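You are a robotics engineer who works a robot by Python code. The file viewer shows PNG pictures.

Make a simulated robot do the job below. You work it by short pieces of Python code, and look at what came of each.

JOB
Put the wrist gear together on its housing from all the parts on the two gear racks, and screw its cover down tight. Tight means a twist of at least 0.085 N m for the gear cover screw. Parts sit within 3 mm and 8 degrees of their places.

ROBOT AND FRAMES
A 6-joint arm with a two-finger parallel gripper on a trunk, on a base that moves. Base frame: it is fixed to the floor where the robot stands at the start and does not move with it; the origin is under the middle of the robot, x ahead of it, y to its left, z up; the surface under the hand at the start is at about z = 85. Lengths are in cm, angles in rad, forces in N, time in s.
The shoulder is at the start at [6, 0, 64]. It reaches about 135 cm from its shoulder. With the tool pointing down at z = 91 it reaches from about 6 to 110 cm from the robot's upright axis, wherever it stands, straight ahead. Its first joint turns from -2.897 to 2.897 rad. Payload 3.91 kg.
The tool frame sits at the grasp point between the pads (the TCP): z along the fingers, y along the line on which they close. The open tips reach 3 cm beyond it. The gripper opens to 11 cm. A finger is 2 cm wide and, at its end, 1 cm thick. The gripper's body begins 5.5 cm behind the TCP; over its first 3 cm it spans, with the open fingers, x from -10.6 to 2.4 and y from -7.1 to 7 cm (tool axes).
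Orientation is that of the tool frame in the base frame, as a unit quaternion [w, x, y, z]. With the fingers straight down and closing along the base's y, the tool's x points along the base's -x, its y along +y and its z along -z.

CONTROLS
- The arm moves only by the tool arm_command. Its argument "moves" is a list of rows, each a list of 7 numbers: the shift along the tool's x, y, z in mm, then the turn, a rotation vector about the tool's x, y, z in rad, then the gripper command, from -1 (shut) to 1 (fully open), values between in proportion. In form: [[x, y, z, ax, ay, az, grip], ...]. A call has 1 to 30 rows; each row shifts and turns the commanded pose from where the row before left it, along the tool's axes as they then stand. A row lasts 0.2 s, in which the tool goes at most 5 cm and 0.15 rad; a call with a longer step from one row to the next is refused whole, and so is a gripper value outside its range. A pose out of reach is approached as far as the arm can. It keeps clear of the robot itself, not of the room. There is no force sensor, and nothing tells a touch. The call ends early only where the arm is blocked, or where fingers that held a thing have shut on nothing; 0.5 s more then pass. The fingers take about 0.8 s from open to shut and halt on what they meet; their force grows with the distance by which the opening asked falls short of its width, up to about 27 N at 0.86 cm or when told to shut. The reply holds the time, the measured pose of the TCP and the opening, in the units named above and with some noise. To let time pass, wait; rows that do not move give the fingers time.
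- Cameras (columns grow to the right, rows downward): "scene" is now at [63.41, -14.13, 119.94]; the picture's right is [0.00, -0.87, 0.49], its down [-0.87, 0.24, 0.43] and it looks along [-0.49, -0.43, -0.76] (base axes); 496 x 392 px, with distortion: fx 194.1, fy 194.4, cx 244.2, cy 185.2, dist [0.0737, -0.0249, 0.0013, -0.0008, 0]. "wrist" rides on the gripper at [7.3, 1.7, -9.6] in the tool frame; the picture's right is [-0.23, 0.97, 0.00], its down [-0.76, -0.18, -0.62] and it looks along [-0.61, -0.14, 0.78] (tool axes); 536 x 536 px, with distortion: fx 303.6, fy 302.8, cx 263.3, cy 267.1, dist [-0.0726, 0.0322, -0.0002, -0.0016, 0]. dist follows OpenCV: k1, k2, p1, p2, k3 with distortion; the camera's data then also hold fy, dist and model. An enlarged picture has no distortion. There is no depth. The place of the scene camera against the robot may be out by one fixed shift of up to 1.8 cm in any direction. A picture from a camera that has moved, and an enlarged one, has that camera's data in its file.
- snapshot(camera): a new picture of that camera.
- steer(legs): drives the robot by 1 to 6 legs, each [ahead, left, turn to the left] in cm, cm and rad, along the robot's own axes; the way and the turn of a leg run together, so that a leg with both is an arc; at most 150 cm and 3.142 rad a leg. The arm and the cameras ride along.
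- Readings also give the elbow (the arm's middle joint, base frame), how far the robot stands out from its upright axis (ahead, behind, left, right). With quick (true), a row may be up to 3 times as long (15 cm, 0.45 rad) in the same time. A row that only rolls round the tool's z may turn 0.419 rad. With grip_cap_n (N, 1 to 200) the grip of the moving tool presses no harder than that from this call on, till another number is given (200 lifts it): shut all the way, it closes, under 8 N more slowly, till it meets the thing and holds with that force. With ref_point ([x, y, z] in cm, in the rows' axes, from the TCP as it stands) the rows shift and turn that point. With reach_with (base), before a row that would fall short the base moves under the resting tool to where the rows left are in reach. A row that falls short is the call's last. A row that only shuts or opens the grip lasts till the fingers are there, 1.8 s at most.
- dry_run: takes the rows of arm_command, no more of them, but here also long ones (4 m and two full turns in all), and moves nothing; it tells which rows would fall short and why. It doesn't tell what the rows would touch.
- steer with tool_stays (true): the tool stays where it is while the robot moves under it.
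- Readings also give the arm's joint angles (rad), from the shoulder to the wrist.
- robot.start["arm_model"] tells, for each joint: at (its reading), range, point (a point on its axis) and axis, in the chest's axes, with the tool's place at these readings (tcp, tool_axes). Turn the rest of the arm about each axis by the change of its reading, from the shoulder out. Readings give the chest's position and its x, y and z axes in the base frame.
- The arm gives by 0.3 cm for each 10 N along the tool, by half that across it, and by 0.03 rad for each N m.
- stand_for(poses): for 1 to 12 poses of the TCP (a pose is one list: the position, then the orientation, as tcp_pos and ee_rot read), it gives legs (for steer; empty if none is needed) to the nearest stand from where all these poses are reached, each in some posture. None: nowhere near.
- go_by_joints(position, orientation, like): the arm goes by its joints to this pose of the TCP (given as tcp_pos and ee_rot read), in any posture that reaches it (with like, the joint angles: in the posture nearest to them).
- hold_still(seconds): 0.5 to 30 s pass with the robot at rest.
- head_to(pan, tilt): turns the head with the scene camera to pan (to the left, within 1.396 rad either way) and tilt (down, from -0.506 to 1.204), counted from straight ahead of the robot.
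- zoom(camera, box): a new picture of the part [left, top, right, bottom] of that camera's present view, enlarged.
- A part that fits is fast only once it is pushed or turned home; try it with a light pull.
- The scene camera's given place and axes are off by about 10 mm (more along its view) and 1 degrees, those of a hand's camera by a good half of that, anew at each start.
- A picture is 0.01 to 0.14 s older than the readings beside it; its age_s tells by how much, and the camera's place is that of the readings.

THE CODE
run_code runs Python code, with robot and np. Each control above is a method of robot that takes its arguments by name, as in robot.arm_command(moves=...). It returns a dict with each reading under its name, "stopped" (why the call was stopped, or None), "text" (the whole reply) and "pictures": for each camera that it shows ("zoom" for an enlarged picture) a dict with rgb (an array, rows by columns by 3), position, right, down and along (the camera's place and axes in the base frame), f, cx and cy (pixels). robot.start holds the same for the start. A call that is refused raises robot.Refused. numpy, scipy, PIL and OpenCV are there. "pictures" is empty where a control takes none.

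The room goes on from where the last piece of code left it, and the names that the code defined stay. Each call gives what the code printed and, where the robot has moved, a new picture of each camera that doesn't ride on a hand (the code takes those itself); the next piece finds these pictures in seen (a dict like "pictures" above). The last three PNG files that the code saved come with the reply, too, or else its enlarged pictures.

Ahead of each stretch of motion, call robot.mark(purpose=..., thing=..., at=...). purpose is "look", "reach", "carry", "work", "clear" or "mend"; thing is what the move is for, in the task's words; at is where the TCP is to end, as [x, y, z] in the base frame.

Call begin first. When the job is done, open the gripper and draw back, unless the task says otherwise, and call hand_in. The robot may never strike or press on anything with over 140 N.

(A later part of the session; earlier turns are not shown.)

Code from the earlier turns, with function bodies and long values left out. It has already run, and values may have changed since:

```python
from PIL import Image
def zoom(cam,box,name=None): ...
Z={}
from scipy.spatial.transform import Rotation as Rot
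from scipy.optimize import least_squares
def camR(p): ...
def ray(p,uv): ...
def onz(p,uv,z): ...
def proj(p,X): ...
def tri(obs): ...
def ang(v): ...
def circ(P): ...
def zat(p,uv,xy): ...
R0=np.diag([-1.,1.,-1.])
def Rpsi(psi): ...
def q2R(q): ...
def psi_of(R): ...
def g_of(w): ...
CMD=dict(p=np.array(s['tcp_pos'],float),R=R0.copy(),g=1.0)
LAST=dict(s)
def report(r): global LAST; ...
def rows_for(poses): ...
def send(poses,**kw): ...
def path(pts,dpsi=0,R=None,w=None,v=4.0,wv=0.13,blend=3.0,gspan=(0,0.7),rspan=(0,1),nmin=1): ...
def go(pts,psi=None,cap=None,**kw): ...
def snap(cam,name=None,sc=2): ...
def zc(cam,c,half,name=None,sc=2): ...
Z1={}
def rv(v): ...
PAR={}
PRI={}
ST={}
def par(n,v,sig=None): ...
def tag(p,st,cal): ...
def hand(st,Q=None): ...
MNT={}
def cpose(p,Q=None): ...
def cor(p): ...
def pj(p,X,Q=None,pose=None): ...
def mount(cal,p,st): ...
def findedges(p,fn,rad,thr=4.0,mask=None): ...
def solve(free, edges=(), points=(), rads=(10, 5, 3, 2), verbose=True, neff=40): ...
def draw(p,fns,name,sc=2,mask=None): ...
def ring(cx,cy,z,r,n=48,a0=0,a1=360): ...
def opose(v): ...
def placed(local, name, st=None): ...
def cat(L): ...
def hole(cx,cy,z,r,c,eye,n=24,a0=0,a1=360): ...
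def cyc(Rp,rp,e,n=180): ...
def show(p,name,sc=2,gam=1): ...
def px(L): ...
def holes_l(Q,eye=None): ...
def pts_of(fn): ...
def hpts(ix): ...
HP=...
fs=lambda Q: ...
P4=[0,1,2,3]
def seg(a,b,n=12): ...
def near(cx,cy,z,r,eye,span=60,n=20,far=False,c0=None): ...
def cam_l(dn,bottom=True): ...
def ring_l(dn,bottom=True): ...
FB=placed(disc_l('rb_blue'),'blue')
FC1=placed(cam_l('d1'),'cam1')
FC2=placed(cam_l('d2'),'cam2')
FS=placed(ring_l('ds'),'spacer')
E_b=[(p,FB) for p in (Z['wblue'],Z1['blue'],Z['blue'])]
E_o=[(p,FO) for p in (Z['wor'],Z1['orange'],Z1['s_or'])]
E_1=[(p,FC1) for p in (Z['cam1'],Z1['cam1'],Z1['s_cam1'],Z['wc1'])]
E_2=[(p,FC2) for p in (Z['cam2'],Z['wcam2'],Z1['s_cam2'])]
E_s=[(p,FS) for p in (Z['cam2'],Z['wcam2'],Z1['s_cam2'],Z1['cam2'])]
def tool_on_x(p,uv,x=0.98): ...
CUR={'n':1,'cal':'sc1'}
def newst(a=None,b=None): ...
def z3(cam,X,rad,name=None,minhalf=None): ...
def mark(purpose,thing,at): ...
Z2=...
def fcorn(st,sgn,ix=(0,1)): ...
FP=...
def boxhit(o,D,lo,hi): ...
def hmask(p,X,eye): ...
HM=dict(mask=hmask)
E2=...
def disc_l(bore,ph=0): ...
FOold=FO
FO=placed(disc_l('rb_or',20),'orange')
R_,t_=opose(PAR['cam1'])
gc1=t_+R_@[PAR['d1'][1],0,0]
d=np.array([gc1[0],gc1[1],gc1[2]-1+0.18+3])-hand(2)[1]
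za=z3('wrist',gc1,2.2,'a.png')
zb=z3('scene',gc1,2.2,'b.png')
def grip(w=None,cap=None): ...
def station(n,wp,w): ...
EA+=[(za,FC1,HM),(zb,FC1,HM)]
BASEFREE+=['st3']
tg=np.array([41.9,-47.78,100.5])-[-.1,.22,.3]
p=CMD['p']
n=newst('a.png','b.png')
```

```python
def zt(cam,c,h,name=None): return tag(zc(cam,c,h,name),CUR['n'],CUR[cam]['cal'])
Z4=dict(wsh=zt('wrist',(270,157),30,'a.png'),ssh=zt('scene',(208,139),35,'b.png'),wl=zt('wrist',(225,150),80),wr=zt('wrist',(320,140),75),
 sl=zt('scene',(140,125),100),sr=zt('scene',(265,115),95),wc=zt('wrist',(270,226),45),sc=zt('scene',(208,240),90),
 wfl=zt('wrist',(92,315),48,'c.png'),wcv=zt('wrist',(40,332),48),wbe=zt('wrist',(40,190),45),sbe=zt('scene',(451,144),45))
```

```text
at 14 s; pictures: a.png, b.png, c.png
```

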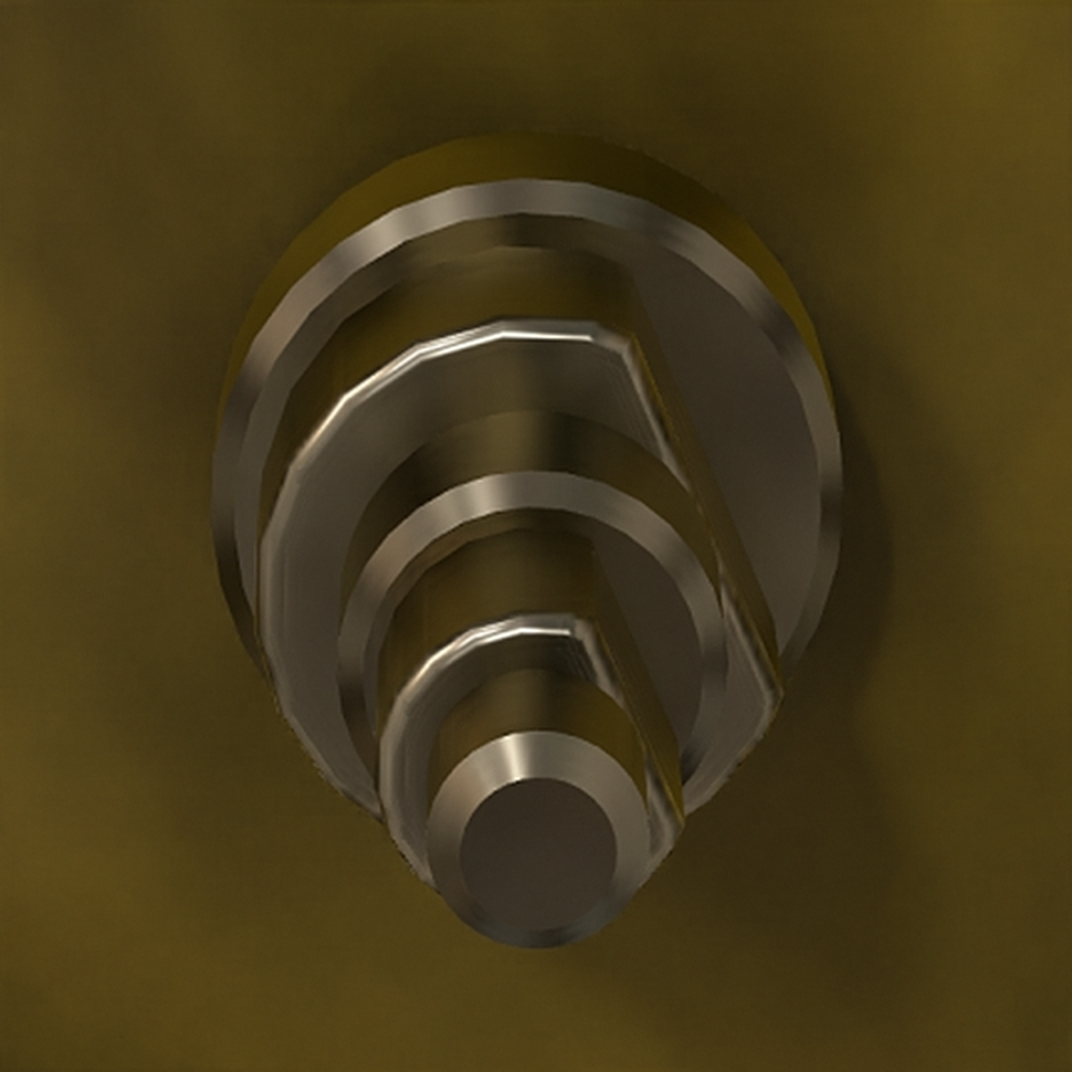

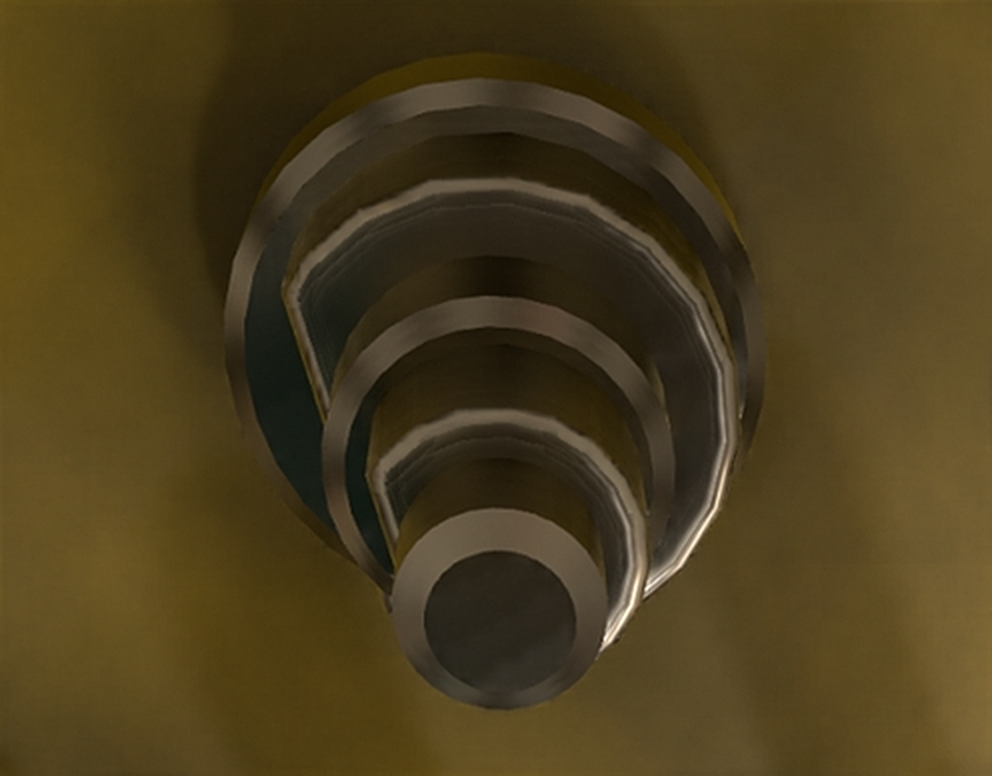

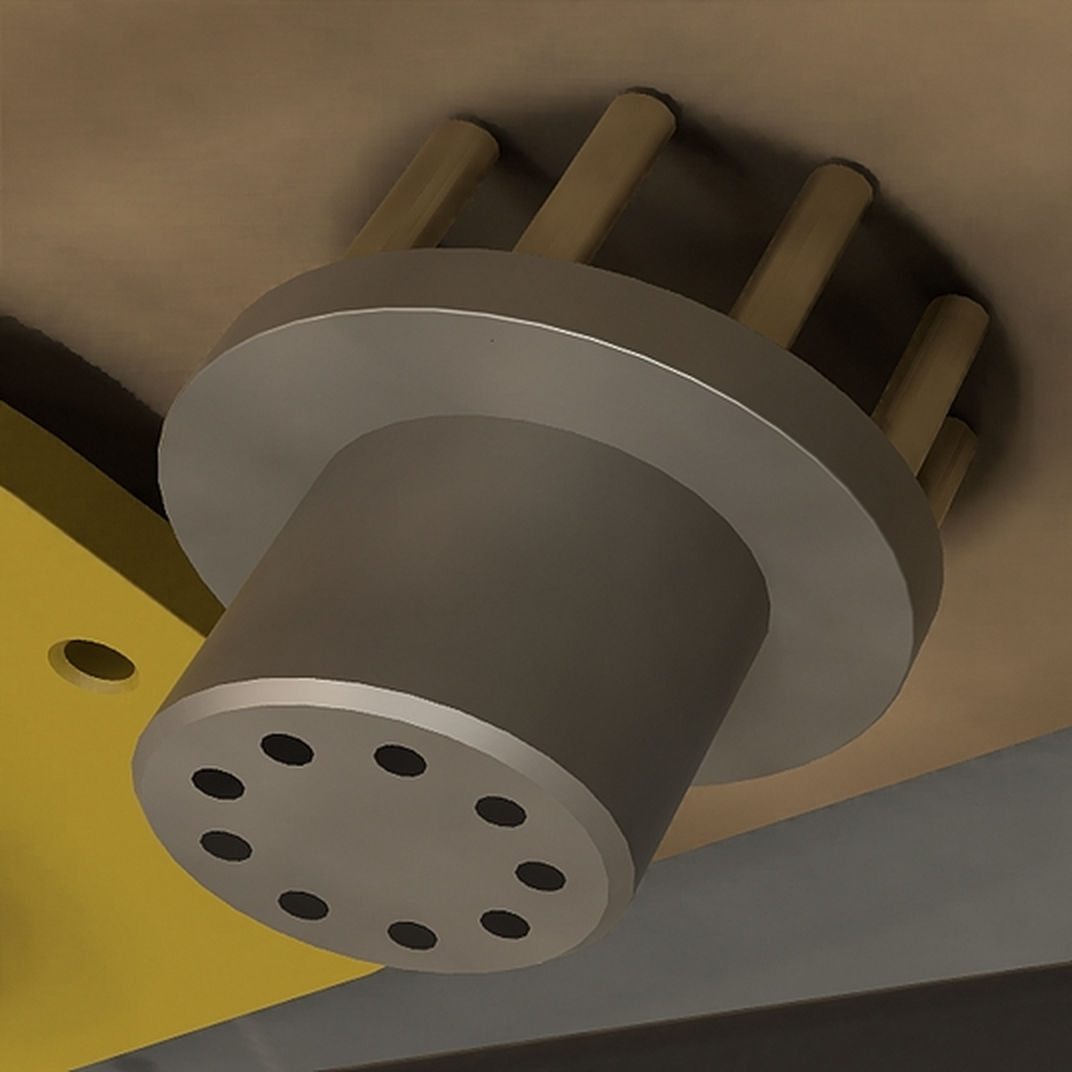

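```python
par('hd2',[0.33,0.5,0.17,0.95,0.3,0.08,0.27,0.39]) # pin top r, pin r, chamfer h, post r, hole r, hole chamfer, tip top r, tip r
def frus(cx,cy,z,r1,r2,c,eye,n=20):
    X,T,N=ring(cx,cy,z-c,r2,n);return [ring(cx,cy,z,r1,n)[:2],(X,T)]
def hous_l(pinsix=range(10),posts=(1,-1),tip=True):
    def f(Q,eye):
        Rp,zs,Rq,zq=Q['hd'];r1,r2,c,rq,rh,ch,t1,t2=Q['hd2'];L=[]
        for k in pinsix: a=np.radians(36*k);L+=frus(Rp*np.cos(a),Rp*np.sin(a),0,r1,r2,c,eye)
        for sg in posts: L+=[ring(sg*Rq,0,zq,rq,36)[:2],hole(sg*Rq,0,zq,rh,ch,eye,16)]
        if tip: L+=frus(0,0,zs,t1,t2,t2-t1,eye)
        return cat(L)
    return f
FH=placed(hous_l(),'hous')
def inhand(name,world,st):
    Rh,th=hand(st);Rh=Rh@R0;R,t=opose(PAR[world]);M=Rh.T@R
    par(name,[*(Rh.T@(t-th)),np.degrees(np.arctan2(M[1,0],M[0,0])),-M[1,2],M[0,2]])
inhand('h_cam1','cam1',3)
def cylmask(*cyls):
    # cyls: (posefn(st)->(R,t), cx, radius, z0, z1) hide what lies behind them
    def m(p,X,eye):
        ok=hmask(p,X,eye)
        for name,held,cx,r,z0,z1 in cyls:
            R,t=placed(None,name,p['st'] if held else None).pose(PAR);o=R.T@(eye-t);D=(X-eye)@R
            for z in np.linspace(z0,z1,8):
                k=(z-o[2])/D[:,2];Y=o+k[:,None]*D
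                ok&=~((k>0)&(k<1)&(np.hypot(Y[:,0]-cx,Y[:,1])<r))
        return ok
    return m
M1=dict(mask=cylmask(('h_cam1',True,-.25,1.78,-1.05,0.03)))
G=placed(cam_l('d1'),'h_cam1',4);EG4=[(Z4['wc'],G,HM),(Z4['sc'],G,HM)]
solve(['h_cam1'],EG4,rads=(20,10,4,2))
HP4=[(CUR['wrist'],hpts([2,3,4,5,6,7,8,9,11,12]),px([(0,0),(421,392),(401,313),(438,233),(525,189),(618,211),(672,284),(670,367),(746,263),(366,427)]),.7)]
HP4=[(CUR['wrist'],hpts([3,4,5,6,7,8,9,11,12]),px([(421,392),(401,313),(438,233),(525,189),(618,211),(672,284),(670,367),(746,263),(366,427)]),.7),
     (CUR['scene'],hpts([8,9,0,1,2,3,4,11,12]),px([(253,339),(232,233),(297,134),(422,111),(529,170),(570,266),(550,353),(155,371),(654,255)]),.7),
     (Z4['wsh'],hpts([10]),px([539,854]),1),(Z4['ssh'],hpts([10]),px([500,621]),1)]
solve([('hous',P4),'hd',('st4',[3,4])],points=HP4)
EH4=[(Z4[k],FH,M1) for k in ('wl','wr','sl','sr','wsh','ssh')]
solve([('hous',P4),'hd','hd2',('st4',[3,4])],EH4,rads=(6,4,3,2))
draw(Z4['wl'],[FH],'a.png',mask=M1['mask']);draw(Z4['sl'],[FH],'b.png',mask=M1['mask']);draw(Z4['sc'],[G],'c.png',mask=hmask)
```

```text
h_cam1 [  0.0027   0.2457  -2.0562 103.0749  -0.0035   0.0085] +- [0.001 0.001 0.001 0.166 0.002 0.001]
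edges [(121, 0.43), (36, 0.11)]
hous [ 42.0587 -47.8791  90.2932  78.1644   0.       0.    ] +- [0.029 0.028 0.035 0.105]
hd [4.6966 0.6876 6.8139 0.8568] +- [0.011 0.036 0.029 0.061]
st4 [ 0.      0.      0.     -0.0024  0.0013  0.    ] +- [0.001 0.001]
edges []
pts [4.6, 5.0, 15.5, 13.4]
hous [ 42.0602 -47.8573  90.3826  77.9803   0.       0.    ] +- [0.024 0.017 0.015 0.022]
hd [4.6872 0.6129 6.8052 0.7175] +- [0.003 0.012 0.007 0.016]
hd2 [0.3231 0.4766 0.1717 0.9448 0.3283 0.0662 0.3058 0.3876] +- [0.003 0.002 0.014 0.003 0.005 0.013 0.002 0.001]
st4 [ 0.      0.      0.     -0.0016  0.0004  0.    ] +- [0.001 0.001]
edges [(169, 0.9), (83, 0.79), (100, 1.17), (170, 0.7), (14, 0.49), (13, 0.67)]
at 14 s; pictures: a.png, b.png, c.png
```

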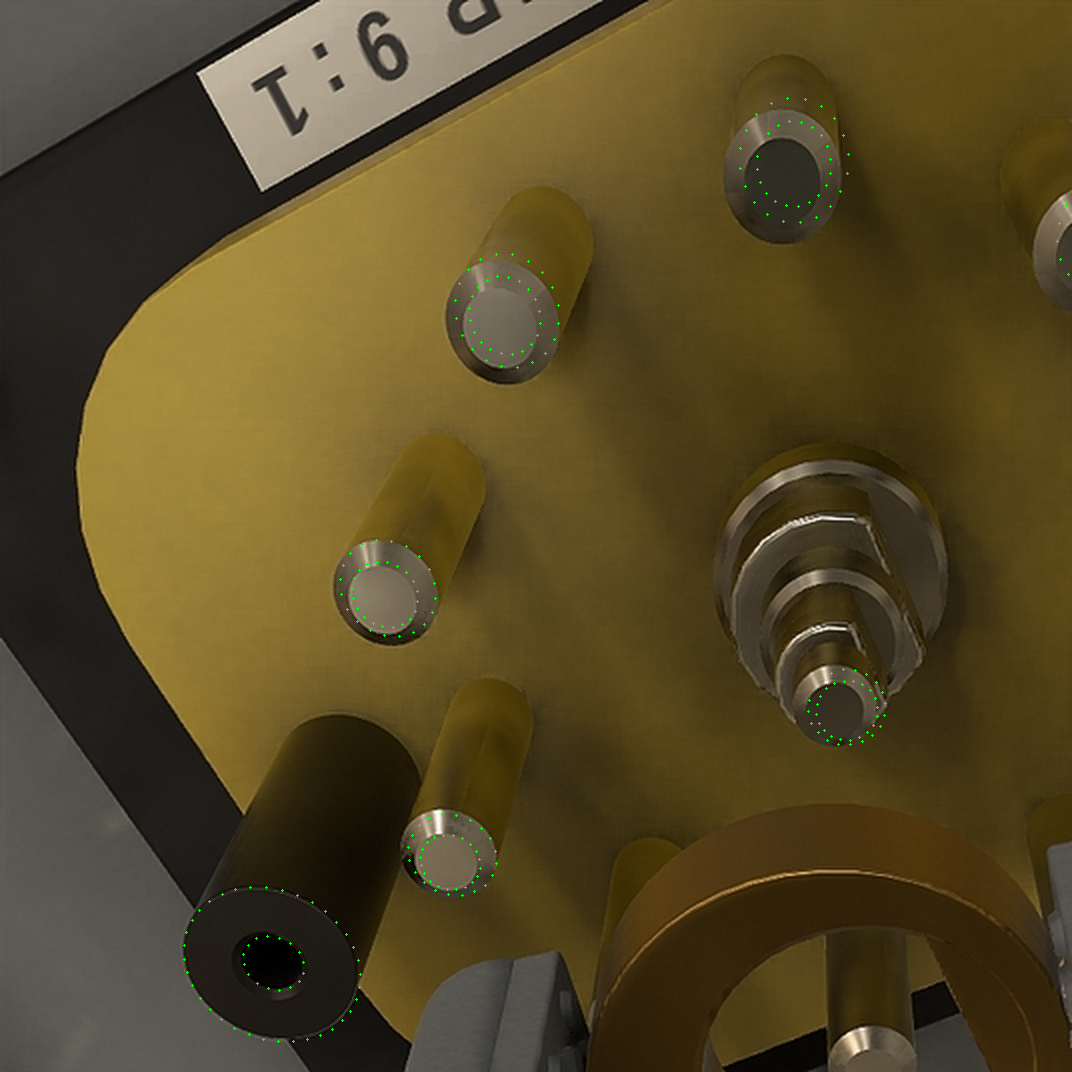

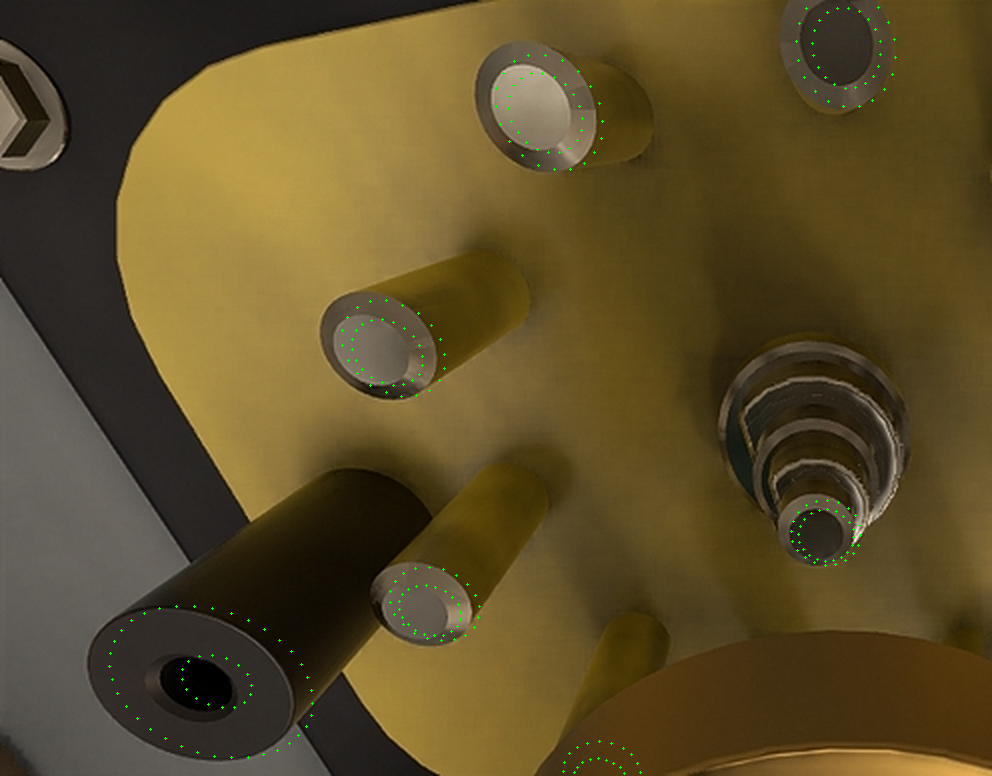

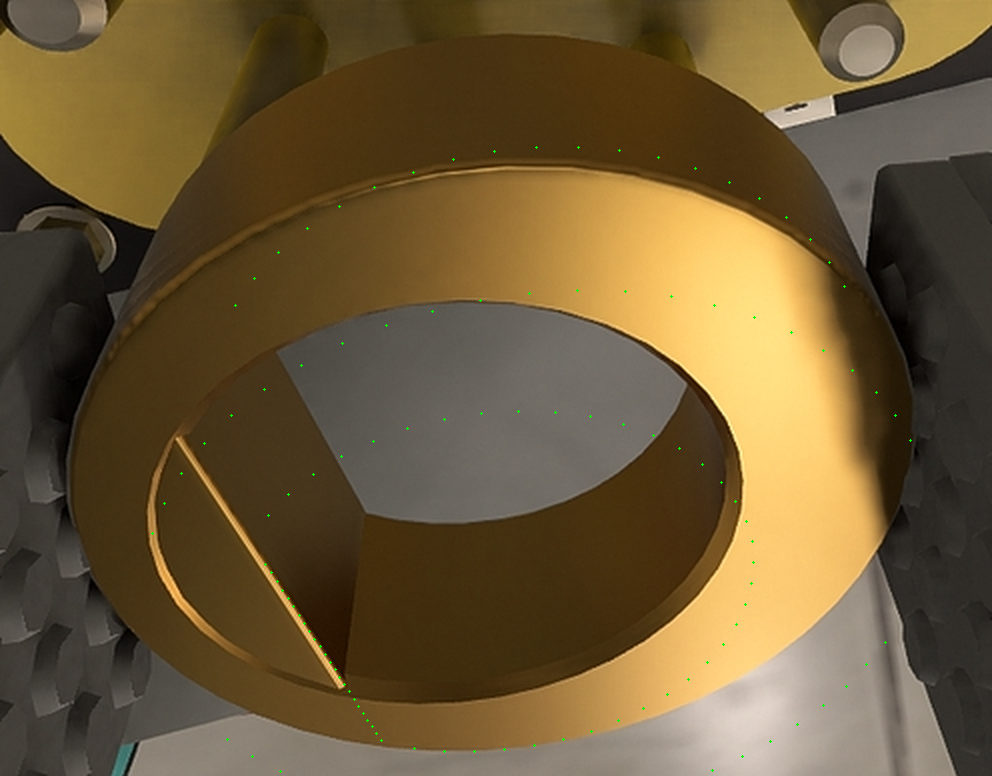

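```python
print(LAST['text'])
for k in (2,3,4): mount('tmp',ST[k]['S'],k)
mount('tmp',Z4['sc'],4)
```

```text
time: 13.7
tcp_pos: [41.82, -48.0, 100.51]
ee_rot: [-0.002, 0.205, 0.979, -0.002]
grip_width: 3.3
joint angles: [0.93, 0.0, 0.0, 1.693, -0.005, 1.447, -0.518]
elbow: [8.6, -3.77, 123.34]
joints allow a turn about the tool's z of: [3.491, -2.443]
robot x, y, heading: [-0.01, -0.19, 0.004]
stands out: [52.9, 30.5, 30.5, 55.9]
chest position: [6.12, -0.01, 63.89]
chest axes: [[1.0, 0.0, -0.0022], [0.0, 1.0, 0.0017], [0.0022, -0.0017, 1.0]]
head pan, tilt: [-0.168, 0.515]
tmp [-4.683 -2.202 -1.234] [ 0.002 -0.986 -0.167  0.871  0.084 -0.484  0.492 -0.145  0.859]
tmp [-4.617 -2.179 -1.143] [ 0.001 -0.986 -0.169  0.87   0.084 -0.487  0.494 -0.146  0.857]
tmp [-4.685 -2.12  -1.208] [ 0.001 -0.986 -0.166  0.87   0.083 -0.486  0.493 -0.144  0.858]
tmp [-4.685 -2.12  -1.208] [ 0.001 -0.986 -0.166  0.87   0.083 -0.486  0.493 -0.144  0.858]
at 14 s; pictures: none, as the robot has not moved
```

```python
par('shift',[0,0,0],[2,2,2])
def cpose(p,Q=None):
    Q=PAR if Q is None else Q
    R,t=hand(p['st'],Q);Rm,tm=MNT[p['cal']];c=Q[p['cal']];t=t+R@(tm+c[:3])
    if p['cal']!='wrist': t=t+Q['shift']-R@R0@Q['shift']
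    return R@rv(c[3:])@Rm,t
PAR['hous'][:]=[41.95,-47.54,91.18,77.8,0,0];PAR['hd'][:]=[4.4,.48,6.4,.75];PAR['hd2'][:]=[0.3,0.48,0.17,0.95,0.3,0.08,0.27,0.39]
solve([('hous',P4),'hd',('st4',[3,4]),('shift',[0,1])],points=HP4)
solve([('hous',P4),'hd','hd2',('st4',[3,4]),('shift',[0,1])],EH4,rads=(6,4,3,2))
solve(['h_cam1'],EG4,rads=(20,10,4,2))
BASEFREE+=['st4','hd2',('shift',[0,1]),'h_cam1'];EA+=EH4+EG4
O=solve(BASEFREE,EA,HP+FP,rads=(4,2))
draw(Z4['wl'],[FH],'a.png',mask=M1['mask']);draw(Z4['sl'],[FH],'b.png',mask=M1['mask']);draw(Z4['sc'],[G],'c.png',mask=hmask)
```

```text
hous [ 41.7342 -47.7537  91.0848  77.9273   0.       0.    ] +- [0.039 0.033 0.09  0.106]
hd [4.3886 0.7315 6.4246 0.7561] +- [0.032 0.034 0.049 0.059]
st4 [ 0.      0.      0.     -0.0005  0.      0.    ] +- [0.001 0.001]
shift [-0.0296  1.6667  0.    ] +- [0.059 0.151]
edges []
pts [0.9, 1.3, 0.8, 1.5]
hous [ 41.8096 -47.7802  91.1643  77.871    0.       0.    ] +- [0.019 0.012 0.017 0.015]
hd [4.4134 0.5134 6.42   0.6874] +- [0.004 0.006 0.007 0.01 ]
hd2 [0.3205 0.5025 0.1883 0.8886 0.3135 0.0698 0.2802 0.4026] +- [0.001 0.001 0.008 0.003 0.003 0.01  0.001 0.001]
st4 [ 0.      0.      0.     -0.0002 -0.0013  0.    ] +- [0.001 0.001]
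shift [-0.0963  1.3919  0.    ] +- [0.008 0.022]
edges [(249, 0.27), (239, 0.23), (236, 0.15), (245, 0.12), (36, 0.11), (39, 0.09)]
h_cam1 [  0.0129   0.2401  -2.0765 103.2907  -0.0067   0.008 ] +- [0.001 0.001 0.001 0.199 0.002 0.001]
edges [(119, 0.64), (114, 0.41)]
wrist [-0.1207 -0.3201  0.15    0.0012 -0.0071 -0.0007] +- [0.016 0.014 0.036 0.001 0.001 0.001]
sc0 [ 0.2201  2.0936  0.3444 -0.0162  0.0013 -0.015 ] +- [0.011 0.011 0.033 0.001 0.001 0.001]
sc1 [ 0.3542  2.1667  0.1309 -0.0145 -0.0027 -0.0141] +- [0.009 0.008 0.032 0.001 0.001 0.001]
st0 [ 0.0153 -0.0198  0.0509 -0.0028  0.0007 -0.0013] +- [0.035 0.031 0.034 0.001 0.001 0.001]
st1 [-0.0464 -0.0139  0.0377  0.0012  0.0005  0.0007] +- [0.026 0.025 0.024 0.001 0.001 0.001]
st2 [ 0.0213  0.0006  0.0103  0.0007 -0.0015 -0.0011] +- [0.025 0.025 0.026 0.001 0.001 0.001]
dw0 [-0.0087] +- [0.035]
dw1 [0.0154] +- [0.035]
dw2 [0.0225] +- [0.034]
fing [0.9655 2.9995 0.0859] +- [0.005 0.03  0.017]
blue [ 56.1434 -11.4495  88.7196 166.69     0.       0.    ] +- [0.028 0.028 0.041 0.071]
orange [ 43.2236 -25.5666  88.7297 163.8126   0.       0.    ] +- [0.028 0.03  0.041 0.069]
hous [ 41.844  -47.7219  91.1343  77.777    0.       0.    ] +- [0.042 0.046 0.043 0.092]
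hd [4.4159 0.5168 6.4177 0.7019] +- [0.007 0.006 0.01  0.009]
spacer [ 52.8535 -29.679   87.5135   0.       0.       0.    ] +- [0.03  0.034 0.042]
disc [4.4038 0.5631 0.2474 2.7049 0.5844 0.0512] +- [0.016 0.013 0.001 0.004 0.001 0.002]
cam1 [ 46.6316  -9.9914  87.7377 102.8775   0.       0.    ] +- [0.026 0.027 0.041 0.136]
d1 [ 1.6841 -0.2465  1.125   0.7984  1.0072  0.05  ] +- [0.002 0.002 0.002 0.002 0.004]
cam2 [ 52.847  -23.8617  87.72   -23.084    0.       0.    ] +- [0.027 0.029 0.042 0.475]
d2 [1.482  0.2612 0.6355 0.4537 0.999  0.05  ] +- [0.003 0.005 0.003 0.005 0.006]
ds [1.991  0.7708 0.7519 0.05  ] +- [0.003 0.002 0.004]
rb_blue [1.7254] +- [0.004]
rb_or [1.5294] +- [0.004]
st3 [-0.0377 -0.0051 -0.0684  0.0008  0.0008  0.0009] +- [0.027 0.028 0.028 0.001 0.001 0.001]
st4 [ 0.0475  0.0382 -0.0306  0.0009 -0.0009 -0.0004] +- [0.041 0.044 0.031 0.001 0.001 0.001]
hd2 [0.3209 0.5028 0.1852 0.8885 0.3138 0.0752 0.2802 0.4027] +- [0.001 0.002 0.008 0.003 0.003 0.01  0.001 0.001]
shift [-0.0743  1.4603  0.    ] +- [0.006 0.014]
h_cam1 [ -0.0015   0.2441  -2.0556 103.0951  -0.0052   0.0045] +- [0.006 0.005 0.031 0.179 0.002 0.001]
edges [(408, 0.35), (408, 0.21), (389, 0.32), (160, 0.36), (392, 0.19), (408, 0.14), (138, 0.19), (137, 0.22), (134, 0.41), (29, 0.42), (140, 0.14), (140, 0.31), (140, 0.33), (112, 0.12), (113, 0.19), (112, 0.14), (115, 0.13), (140, 0.36), (138, 0.43), (94, 0.26), (115, 0.15), (116, 0.16), (140, 0.54), (93, 0.22), (140, 0.43), (132, 0.41), (248, 0.27), (239, 0.2), (236, 0.15), (246, 0.11), (36, 0.1), (39, 0.1), (122, 0.38), (117, 0.27)]
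pts [1.7, 1.8, 1.3, 1.4, 2.1, 1.8, 2.0, 1.2, 1.7, 1.0]
at 14 s; pictures: a.png, b.png, c.png
```

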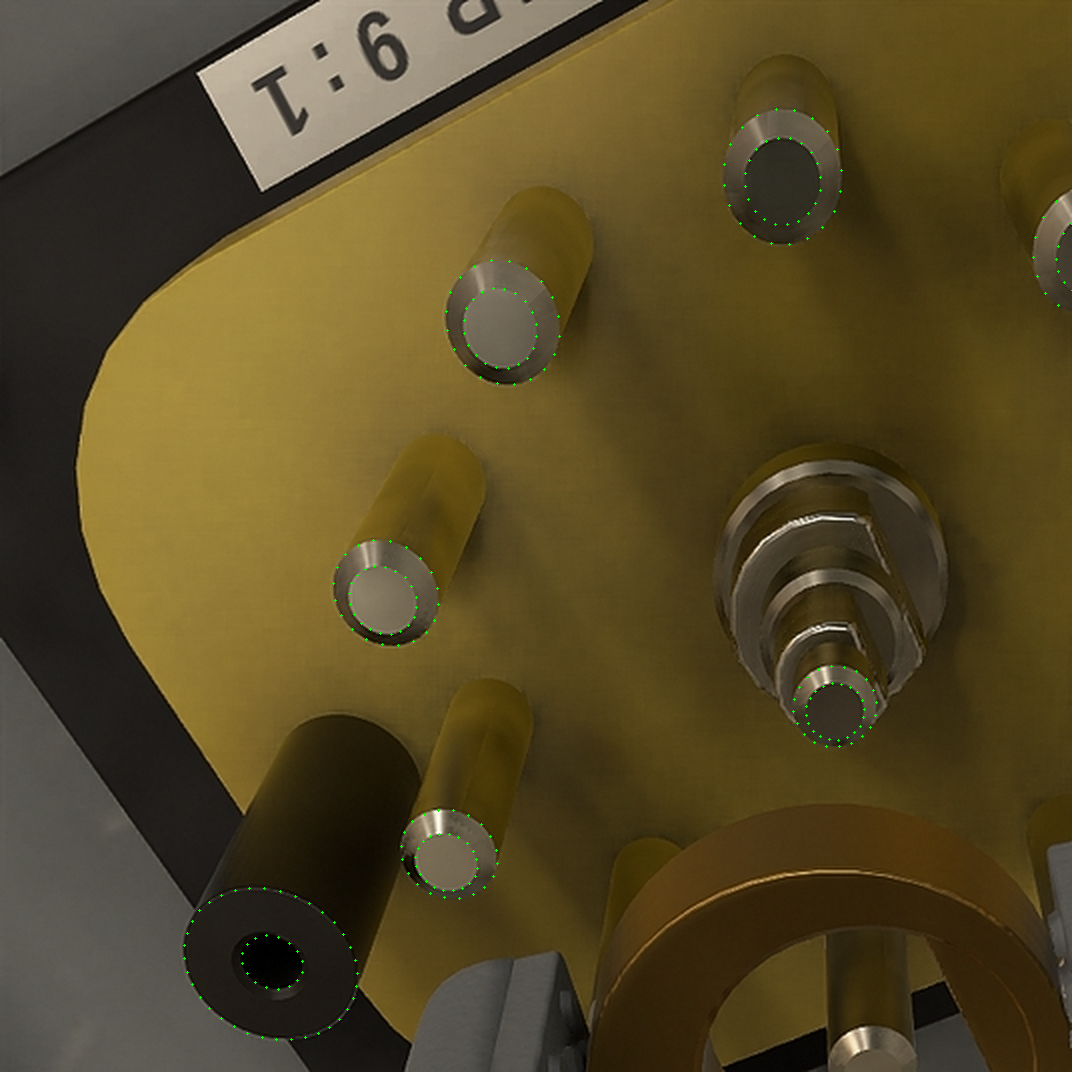

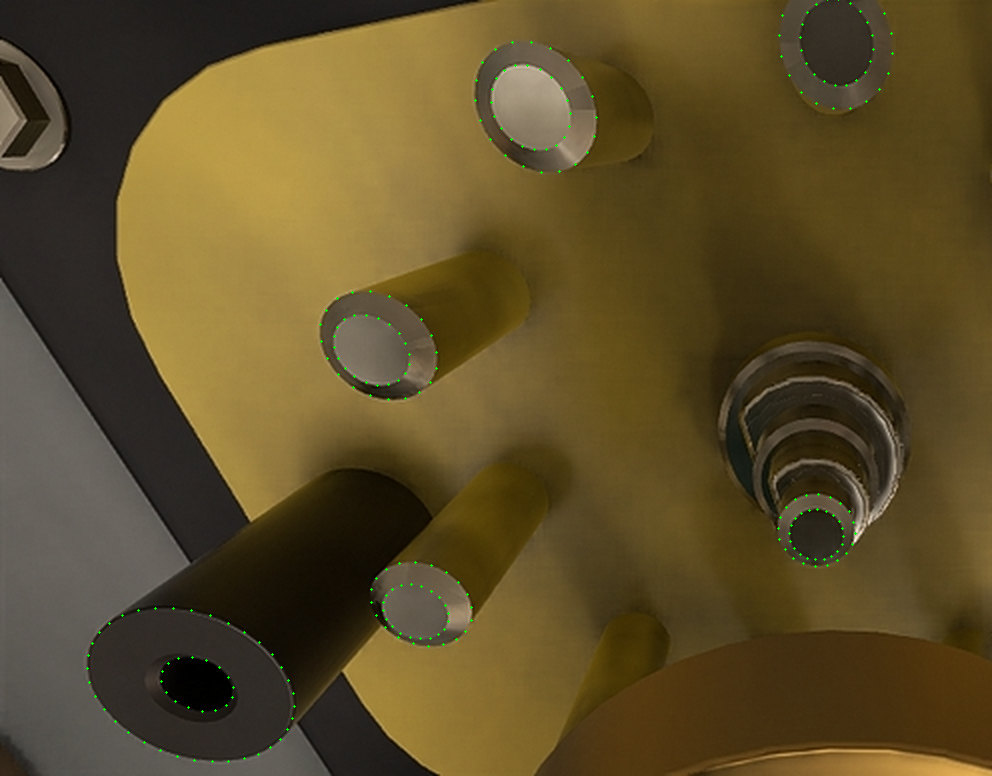

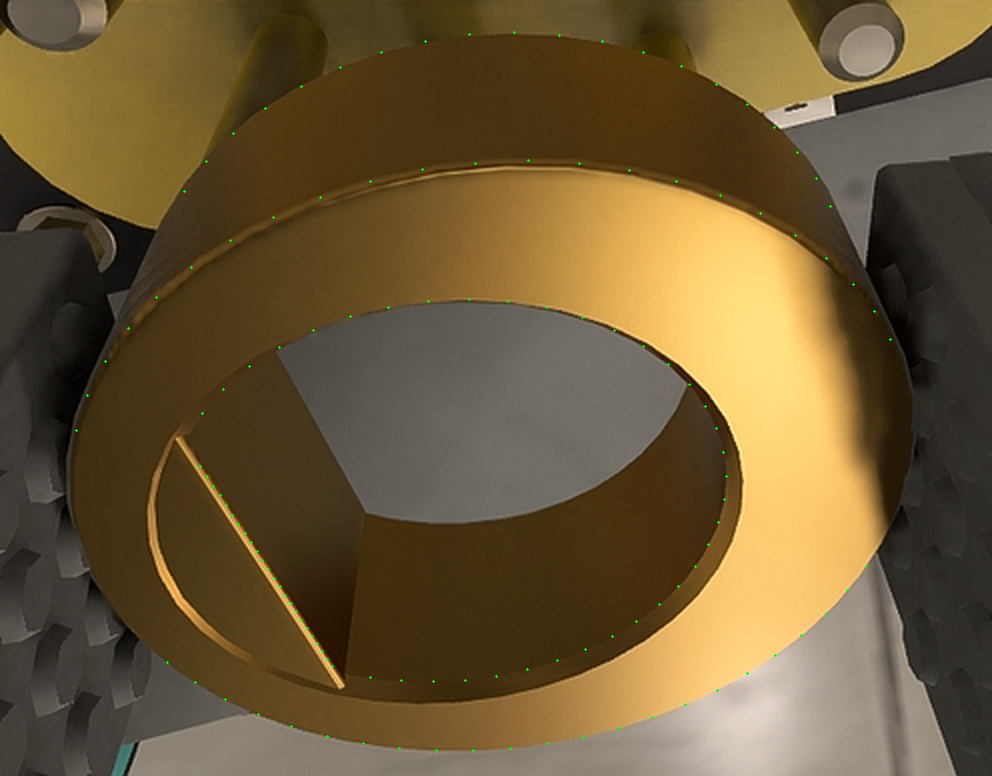

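```python
hc=PAR['hous'][:3].copy()
def axfit(L,c=None,z0=None):
    c=hc if c is None else c
    def f(x): return np.concatenate([np.linalg.norm(onz(cor(p),px(uv),x[1])[:,:2]-c[:2],axis=1)-x[0] for p,uv in L])
    r=least_squares(f,[1,c[2]-1 if z0 is None else z0]);return 'r %.3f z %.3f (rel %.3f) res %.3f'%(r.x[0],r.x[1],r.x[1]-c[2],abs(r.fun).max())
w_,s_=Z4['wsh'],Z4['ssh']
print('collar outer',axfit([(w_,[(212,500),(843,480),(540,179)]),(s_,[(223,330),(766,340),(490,78)])]))
print('collar top',axfit([(w_,[(236,500),(821,490),(540,213)]),(s_,[(245,330),(490,106)])]))
print('floor',axfit([(w_,[(530,131),(300,243),(760,245)]),(s_,[(490,53)]),(Z['shaft'],[(237,400),(270,300)])]))
print('D1 top',axfit([(w_,[(256,620),(520,319),(415,345),(290,465)]),(s_,[(500,176),(741,440),(700,290),(360,205)])]))
print('step',axfit([(w_,[(337,665),(728,660),(535,472)]),(s_,[(322,460),(675,470),(495,296)])]))
print('step top',axfit([(w_,[(362,665),(704,670),(535,508)]),(s_,[(345,460),(495,326)])]))
print('D2 top',axfit([(w_,[(379,780),(540,613),(430,655)]),(s_,[(495,407),(650,550),(610,458)])]))
for p,uv,z in ((w_,[(637,338),(785,693)],-1.9),(w_,[(630,270),(775,630)],-2.85),(w_,[(590,620),(683,822)],-.2),(s_,[(281,290),(325,425)],-1.9),(Z['shaft'],[(472,360),(418,530)],-1.9),(Z['shaft'],[(653,483),(620,578)],-.2)):
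    E=onz(cor(p),px(uv),hc[2]+z);d=E[0]-E[1];a=(ang(d)+90)%180;print('flat',a,(E.mean(0)-hc)[:2]@[np.cos(np.radians(a)),np.sin(np.radians(a))])
Image.fromarray((255*(w_['rgb'][120:440,250:430]/255.)**.6).astype(np.uint8)).resize((720,1280),Image.BICUBIC).save('a.png')
```

```text
collar outer r 1.302 z 88.008 (rel -3.126) res 0.008
collar top r 1.200 z 88.113 (rel -3.022) res 0.010
floor r 1.311 z 87.451 (rel -3.683) res 0.035
D1 top r 1.092 z 89.095 (rel -2.039) res 0.017
step r 0.751 z 89.823 (rel -1.311) res 0.006
step top r 0.654 z 89.933 (rel -1.201) res 0.006
D2 top r 0.586 z 90.868 (rel -0.266) res 0.008
flat 77.86033607511672 0.8006415118660865
flat 77.28062971995416 0.7817526842144871
flat 78.98310021675786 0.4249340232797391
flat 77.93845061890055 0.739031770693335
flat 80.59857416900446 0.7010824527018473
flat 79.59396801236159 0.23231158544288955
at 14 s; pictures: a.png
```

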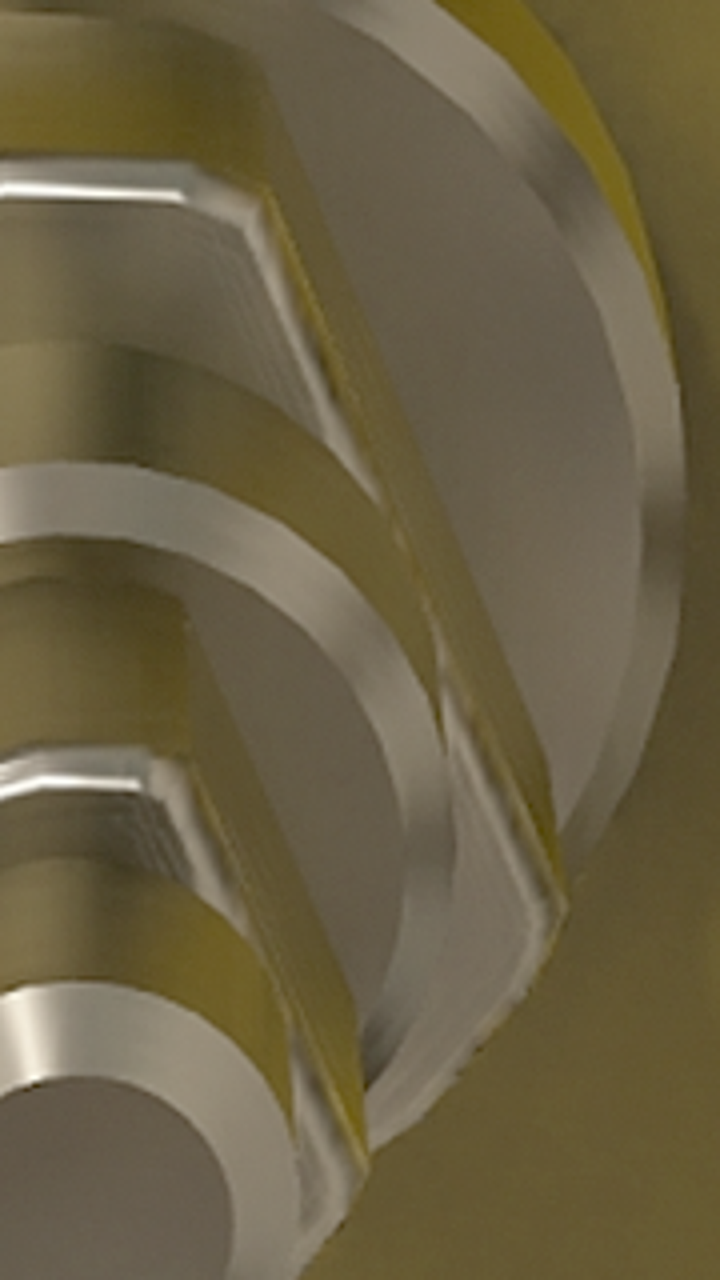

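```python
HYAW=lambda: PAR['hous'][3]
def H2W(x,y,z): R,t=opose(PAR['hous']);return t+R@np.array([x,y,z],float)
def relH(R,t):
    Rh,th=opose(PAR['hous']);M=Rh.T@R
    return np.array([*(Rh.T@(t-th)),np.degrees(np.arctan2(M[1,0],M[0,0])),-M[1,2]*1000,M[0,2]*1000])
def heldpose(name,st=None): return placed(None,name,CUR['n'] if st is None else st).pose(PAR)
def cmd_for(name,pos,yaw,level=1.0):
    # commanded pose that brings the held part to pos (world), yaw (deg), level
    n=CUR['n'];R,t=heldpose(name);Rh,th=hand(n)
    d=Rot.from_matrix(rv([0,0,np.radians(yaw)])@R.T)
    if level!=1.0: v=d.as_rotvec();v[:2]*=level;d=Rot.from_rotvec(v)
    dR=d.as_matrix();th2=np.array(pos)+dR@(th-t)
    return CMD['p']+th2-th,dR@CMD['R']
def locate(name=None,model=None,mask=None,rad=2.1,fh=None,refit=True,save=True,freeh=None):
    n=newst();mask=mask or HM;fh=fh or FH
    zw=z3('wrist',PAR['hous'][:3],7.3);E=[(zw,fh,mask),(CUR['scene'],fh,mask)]
    solve([('st%d'%n,[0,1,2])],E,rads=(6,3),verbose=False)
    out=dict(zw=zw,E=E);fns=[fh]
    if name:
        c=heldpose(name)[1];G=placed(model,name,n);a=z3('wrist',c-[0,0,.3],rad);b=z3('scene',c-[0,0,.3],rad);EG=[(a,G,HM),(b,G,HM)];out.update(a=a,b=b,G=G,EG=EG)
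        if refit: solve([name if freeh is None else (name,freeh)],EG,rads=(12,6,3,2))
    O=solve(['st%d'%n],E,rads=(3,2),neff=100)
    R,t=hand(n);print('hand',t,'-cmd',t-CMD['p'],'rot-cmd',np.round(Rot.from_matrix(R@CMD['R'].T).as_rotvec()*1000,1),'in housing',relH(R@R0,t))
    if name: print('PART in housing',relH(*heldpose(name)))
    if save:
        draw(zw,[fh],'a.png',mask=mask['mask']);draw(CUR['scene'],[fh],'b.png',mask=mask['mask'])
        if name: draw(a,[G],'c.png',mask=hmask)
    ST[n]['loc']=out
    return out
p,R=cmd_for('h_cam1',H2W(0,0,0.1),HYAW());print(p,psi_of(R))
go([p+[0,0,3],p],R=R,v=2.0,rspan=(0,.6))
L=locate('h_cam1',cam_l('d1'),M1)
```

```text
[ 41.959 -48.145  93.038] -25.23573441737118
t 15.3 tcp [ 41.65 -48.1   93.3 ] psi -25.29 w 3.3 err [-0.309  0.045  0.262] rot err [-0.003  0.001 -0.001] stopped None j [0.937, 0.01, 0.0, 1.813, 0.01, 1.311, -0.499]
station 5 hand [ 41.661 -47.871  93.241] -cmd [-0.298  0.274  0.202] rot-cmd [-2.5  0.8  2.4]
h_cam1 [  0.0004   0.2435  -2.0587 103.1456  -0.004    0.0061] +- [0.001 0.001 0.001 0.156 0.001 0.001]
edges [(118, 0.36), (124, 0.23)]
st5 [ 0.0413  0.0936  0.0327 -0.0007 -0.0005 -0.0016] +- [0.008 0.008 0.005 0.001 0.001 0.   ]
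edges [(375, 0.2), (213, 0.25)]
hand [ 41.699 -47.794  93.28 ] -cmd [-0.26   0.351  0.241] rot-cmd [-3.2  0.3  0.7] in housing [  -0.101    0.126    2.145 -102.971  -10.408   -4.143]
PART in housing [ 0.144  0.05   0.088  0.176 -3.529 -1.594]
at 15 s; pictures: scene, a.png, b.png, c.png
```

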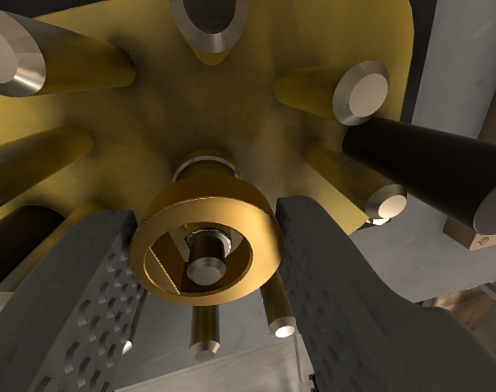

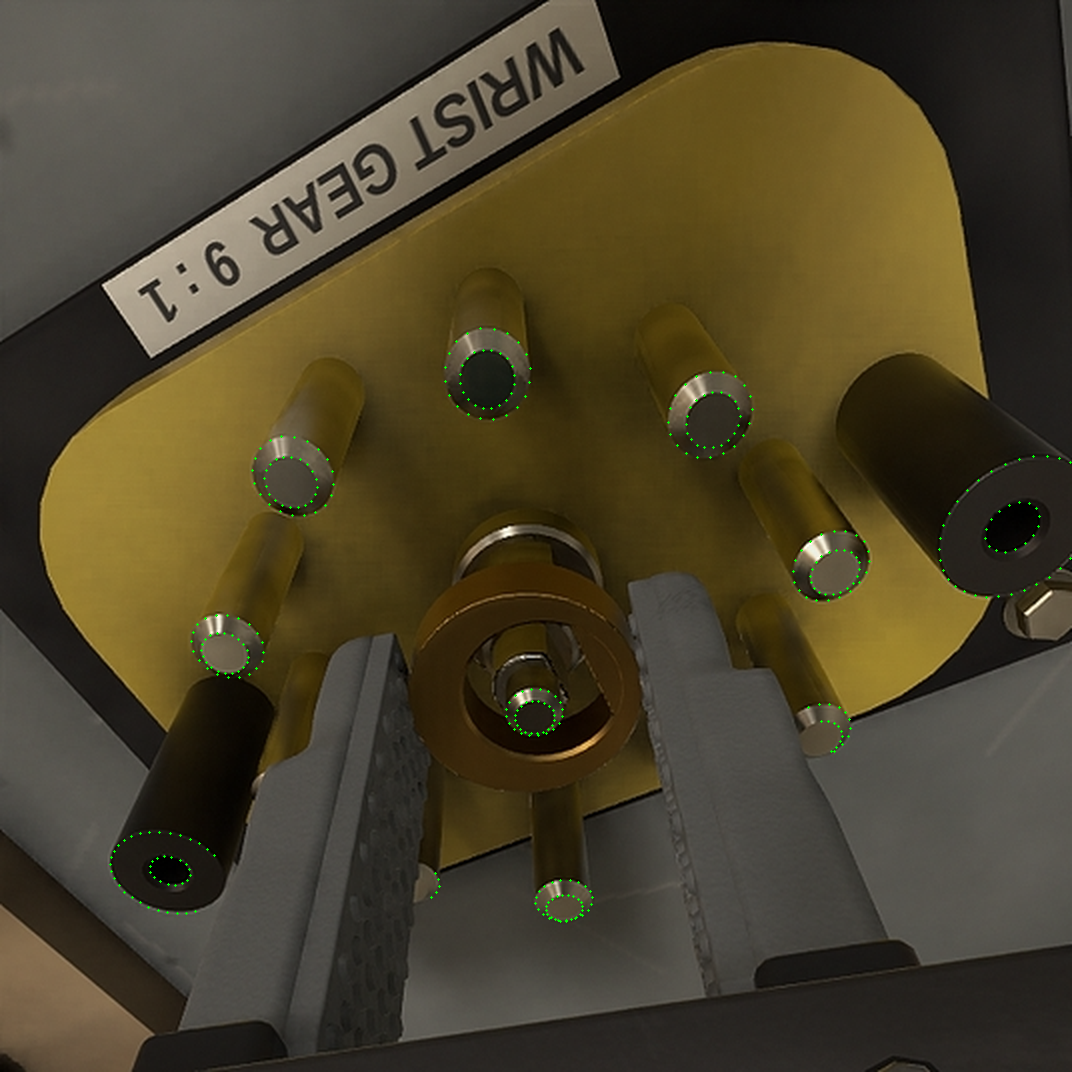

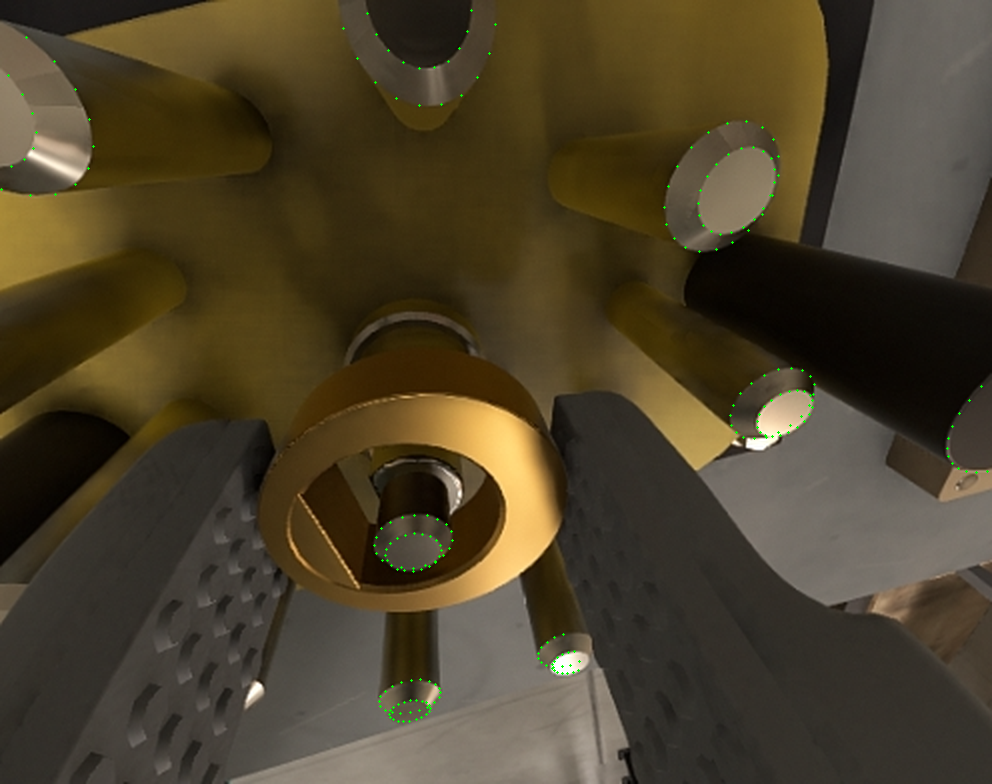

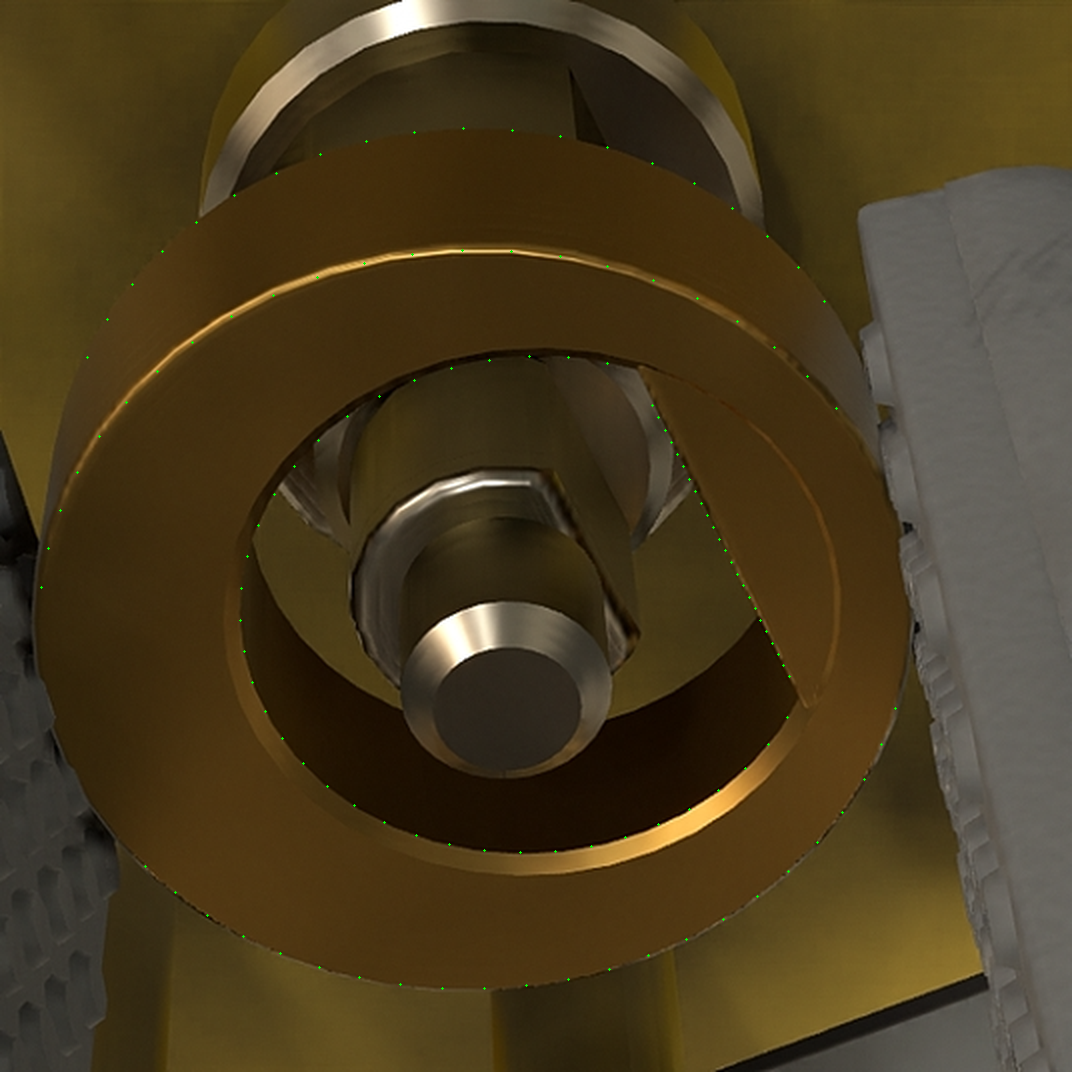

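```python
p,R=cmd_for('h_cam1',H2W(0,0,-0.82),HYAW(),level=0)
go([p],R=R,v=0.5)
L=locate('h_cam1',cam_l('d1'),M1,save=False)
```

```text
t 16.3 tcp [ 41.68 -48.24  92.54] psi -25.29 w 3.3 err [-0.296  0.056  0.41 ] rot err [-0.001  0.     0.002] stopped None j [0.939, 0.017, 0.0, 1.82, 0.012, 1.297, -0.503]
station 6 hand [ 41.757 -47.881  92.47 ] -cmd [-0.219  0.415  0.34 ] rot-cmd [ 0. -1.  3.]
h_cam1 [ -0.0019   0.2433  -2.0608 103.0355  -0.006    0.0029] +- [0.001 0.001 0.001 0.169 0.002 0.001]
edges [(121, 0.44), (112, 0.35)]
st6 [ 0.0071 -0.0862  0.0648 -0.0025  0.0005  0.0014] +- [0.007 0.006 0.004 0.    0.001 0.   ]
edges [(379, 0.2), (179, 0.28)]
hand [ 41.766 -47.983  92.544] -cmd [-0.21   0.313  0.414] rot-cmd [-2.5 -0.6  4.4] in housing [  -0.272    0.02     1.41  -102.938  -11.152   -5.109]
PART in housing [-0.024 -0.055 -0.649  0.098 -6.996  0.1  ]
at 16 s; pictures: scene, 090_zoom.png, 091_zoom.png, 092_zoom.png
```

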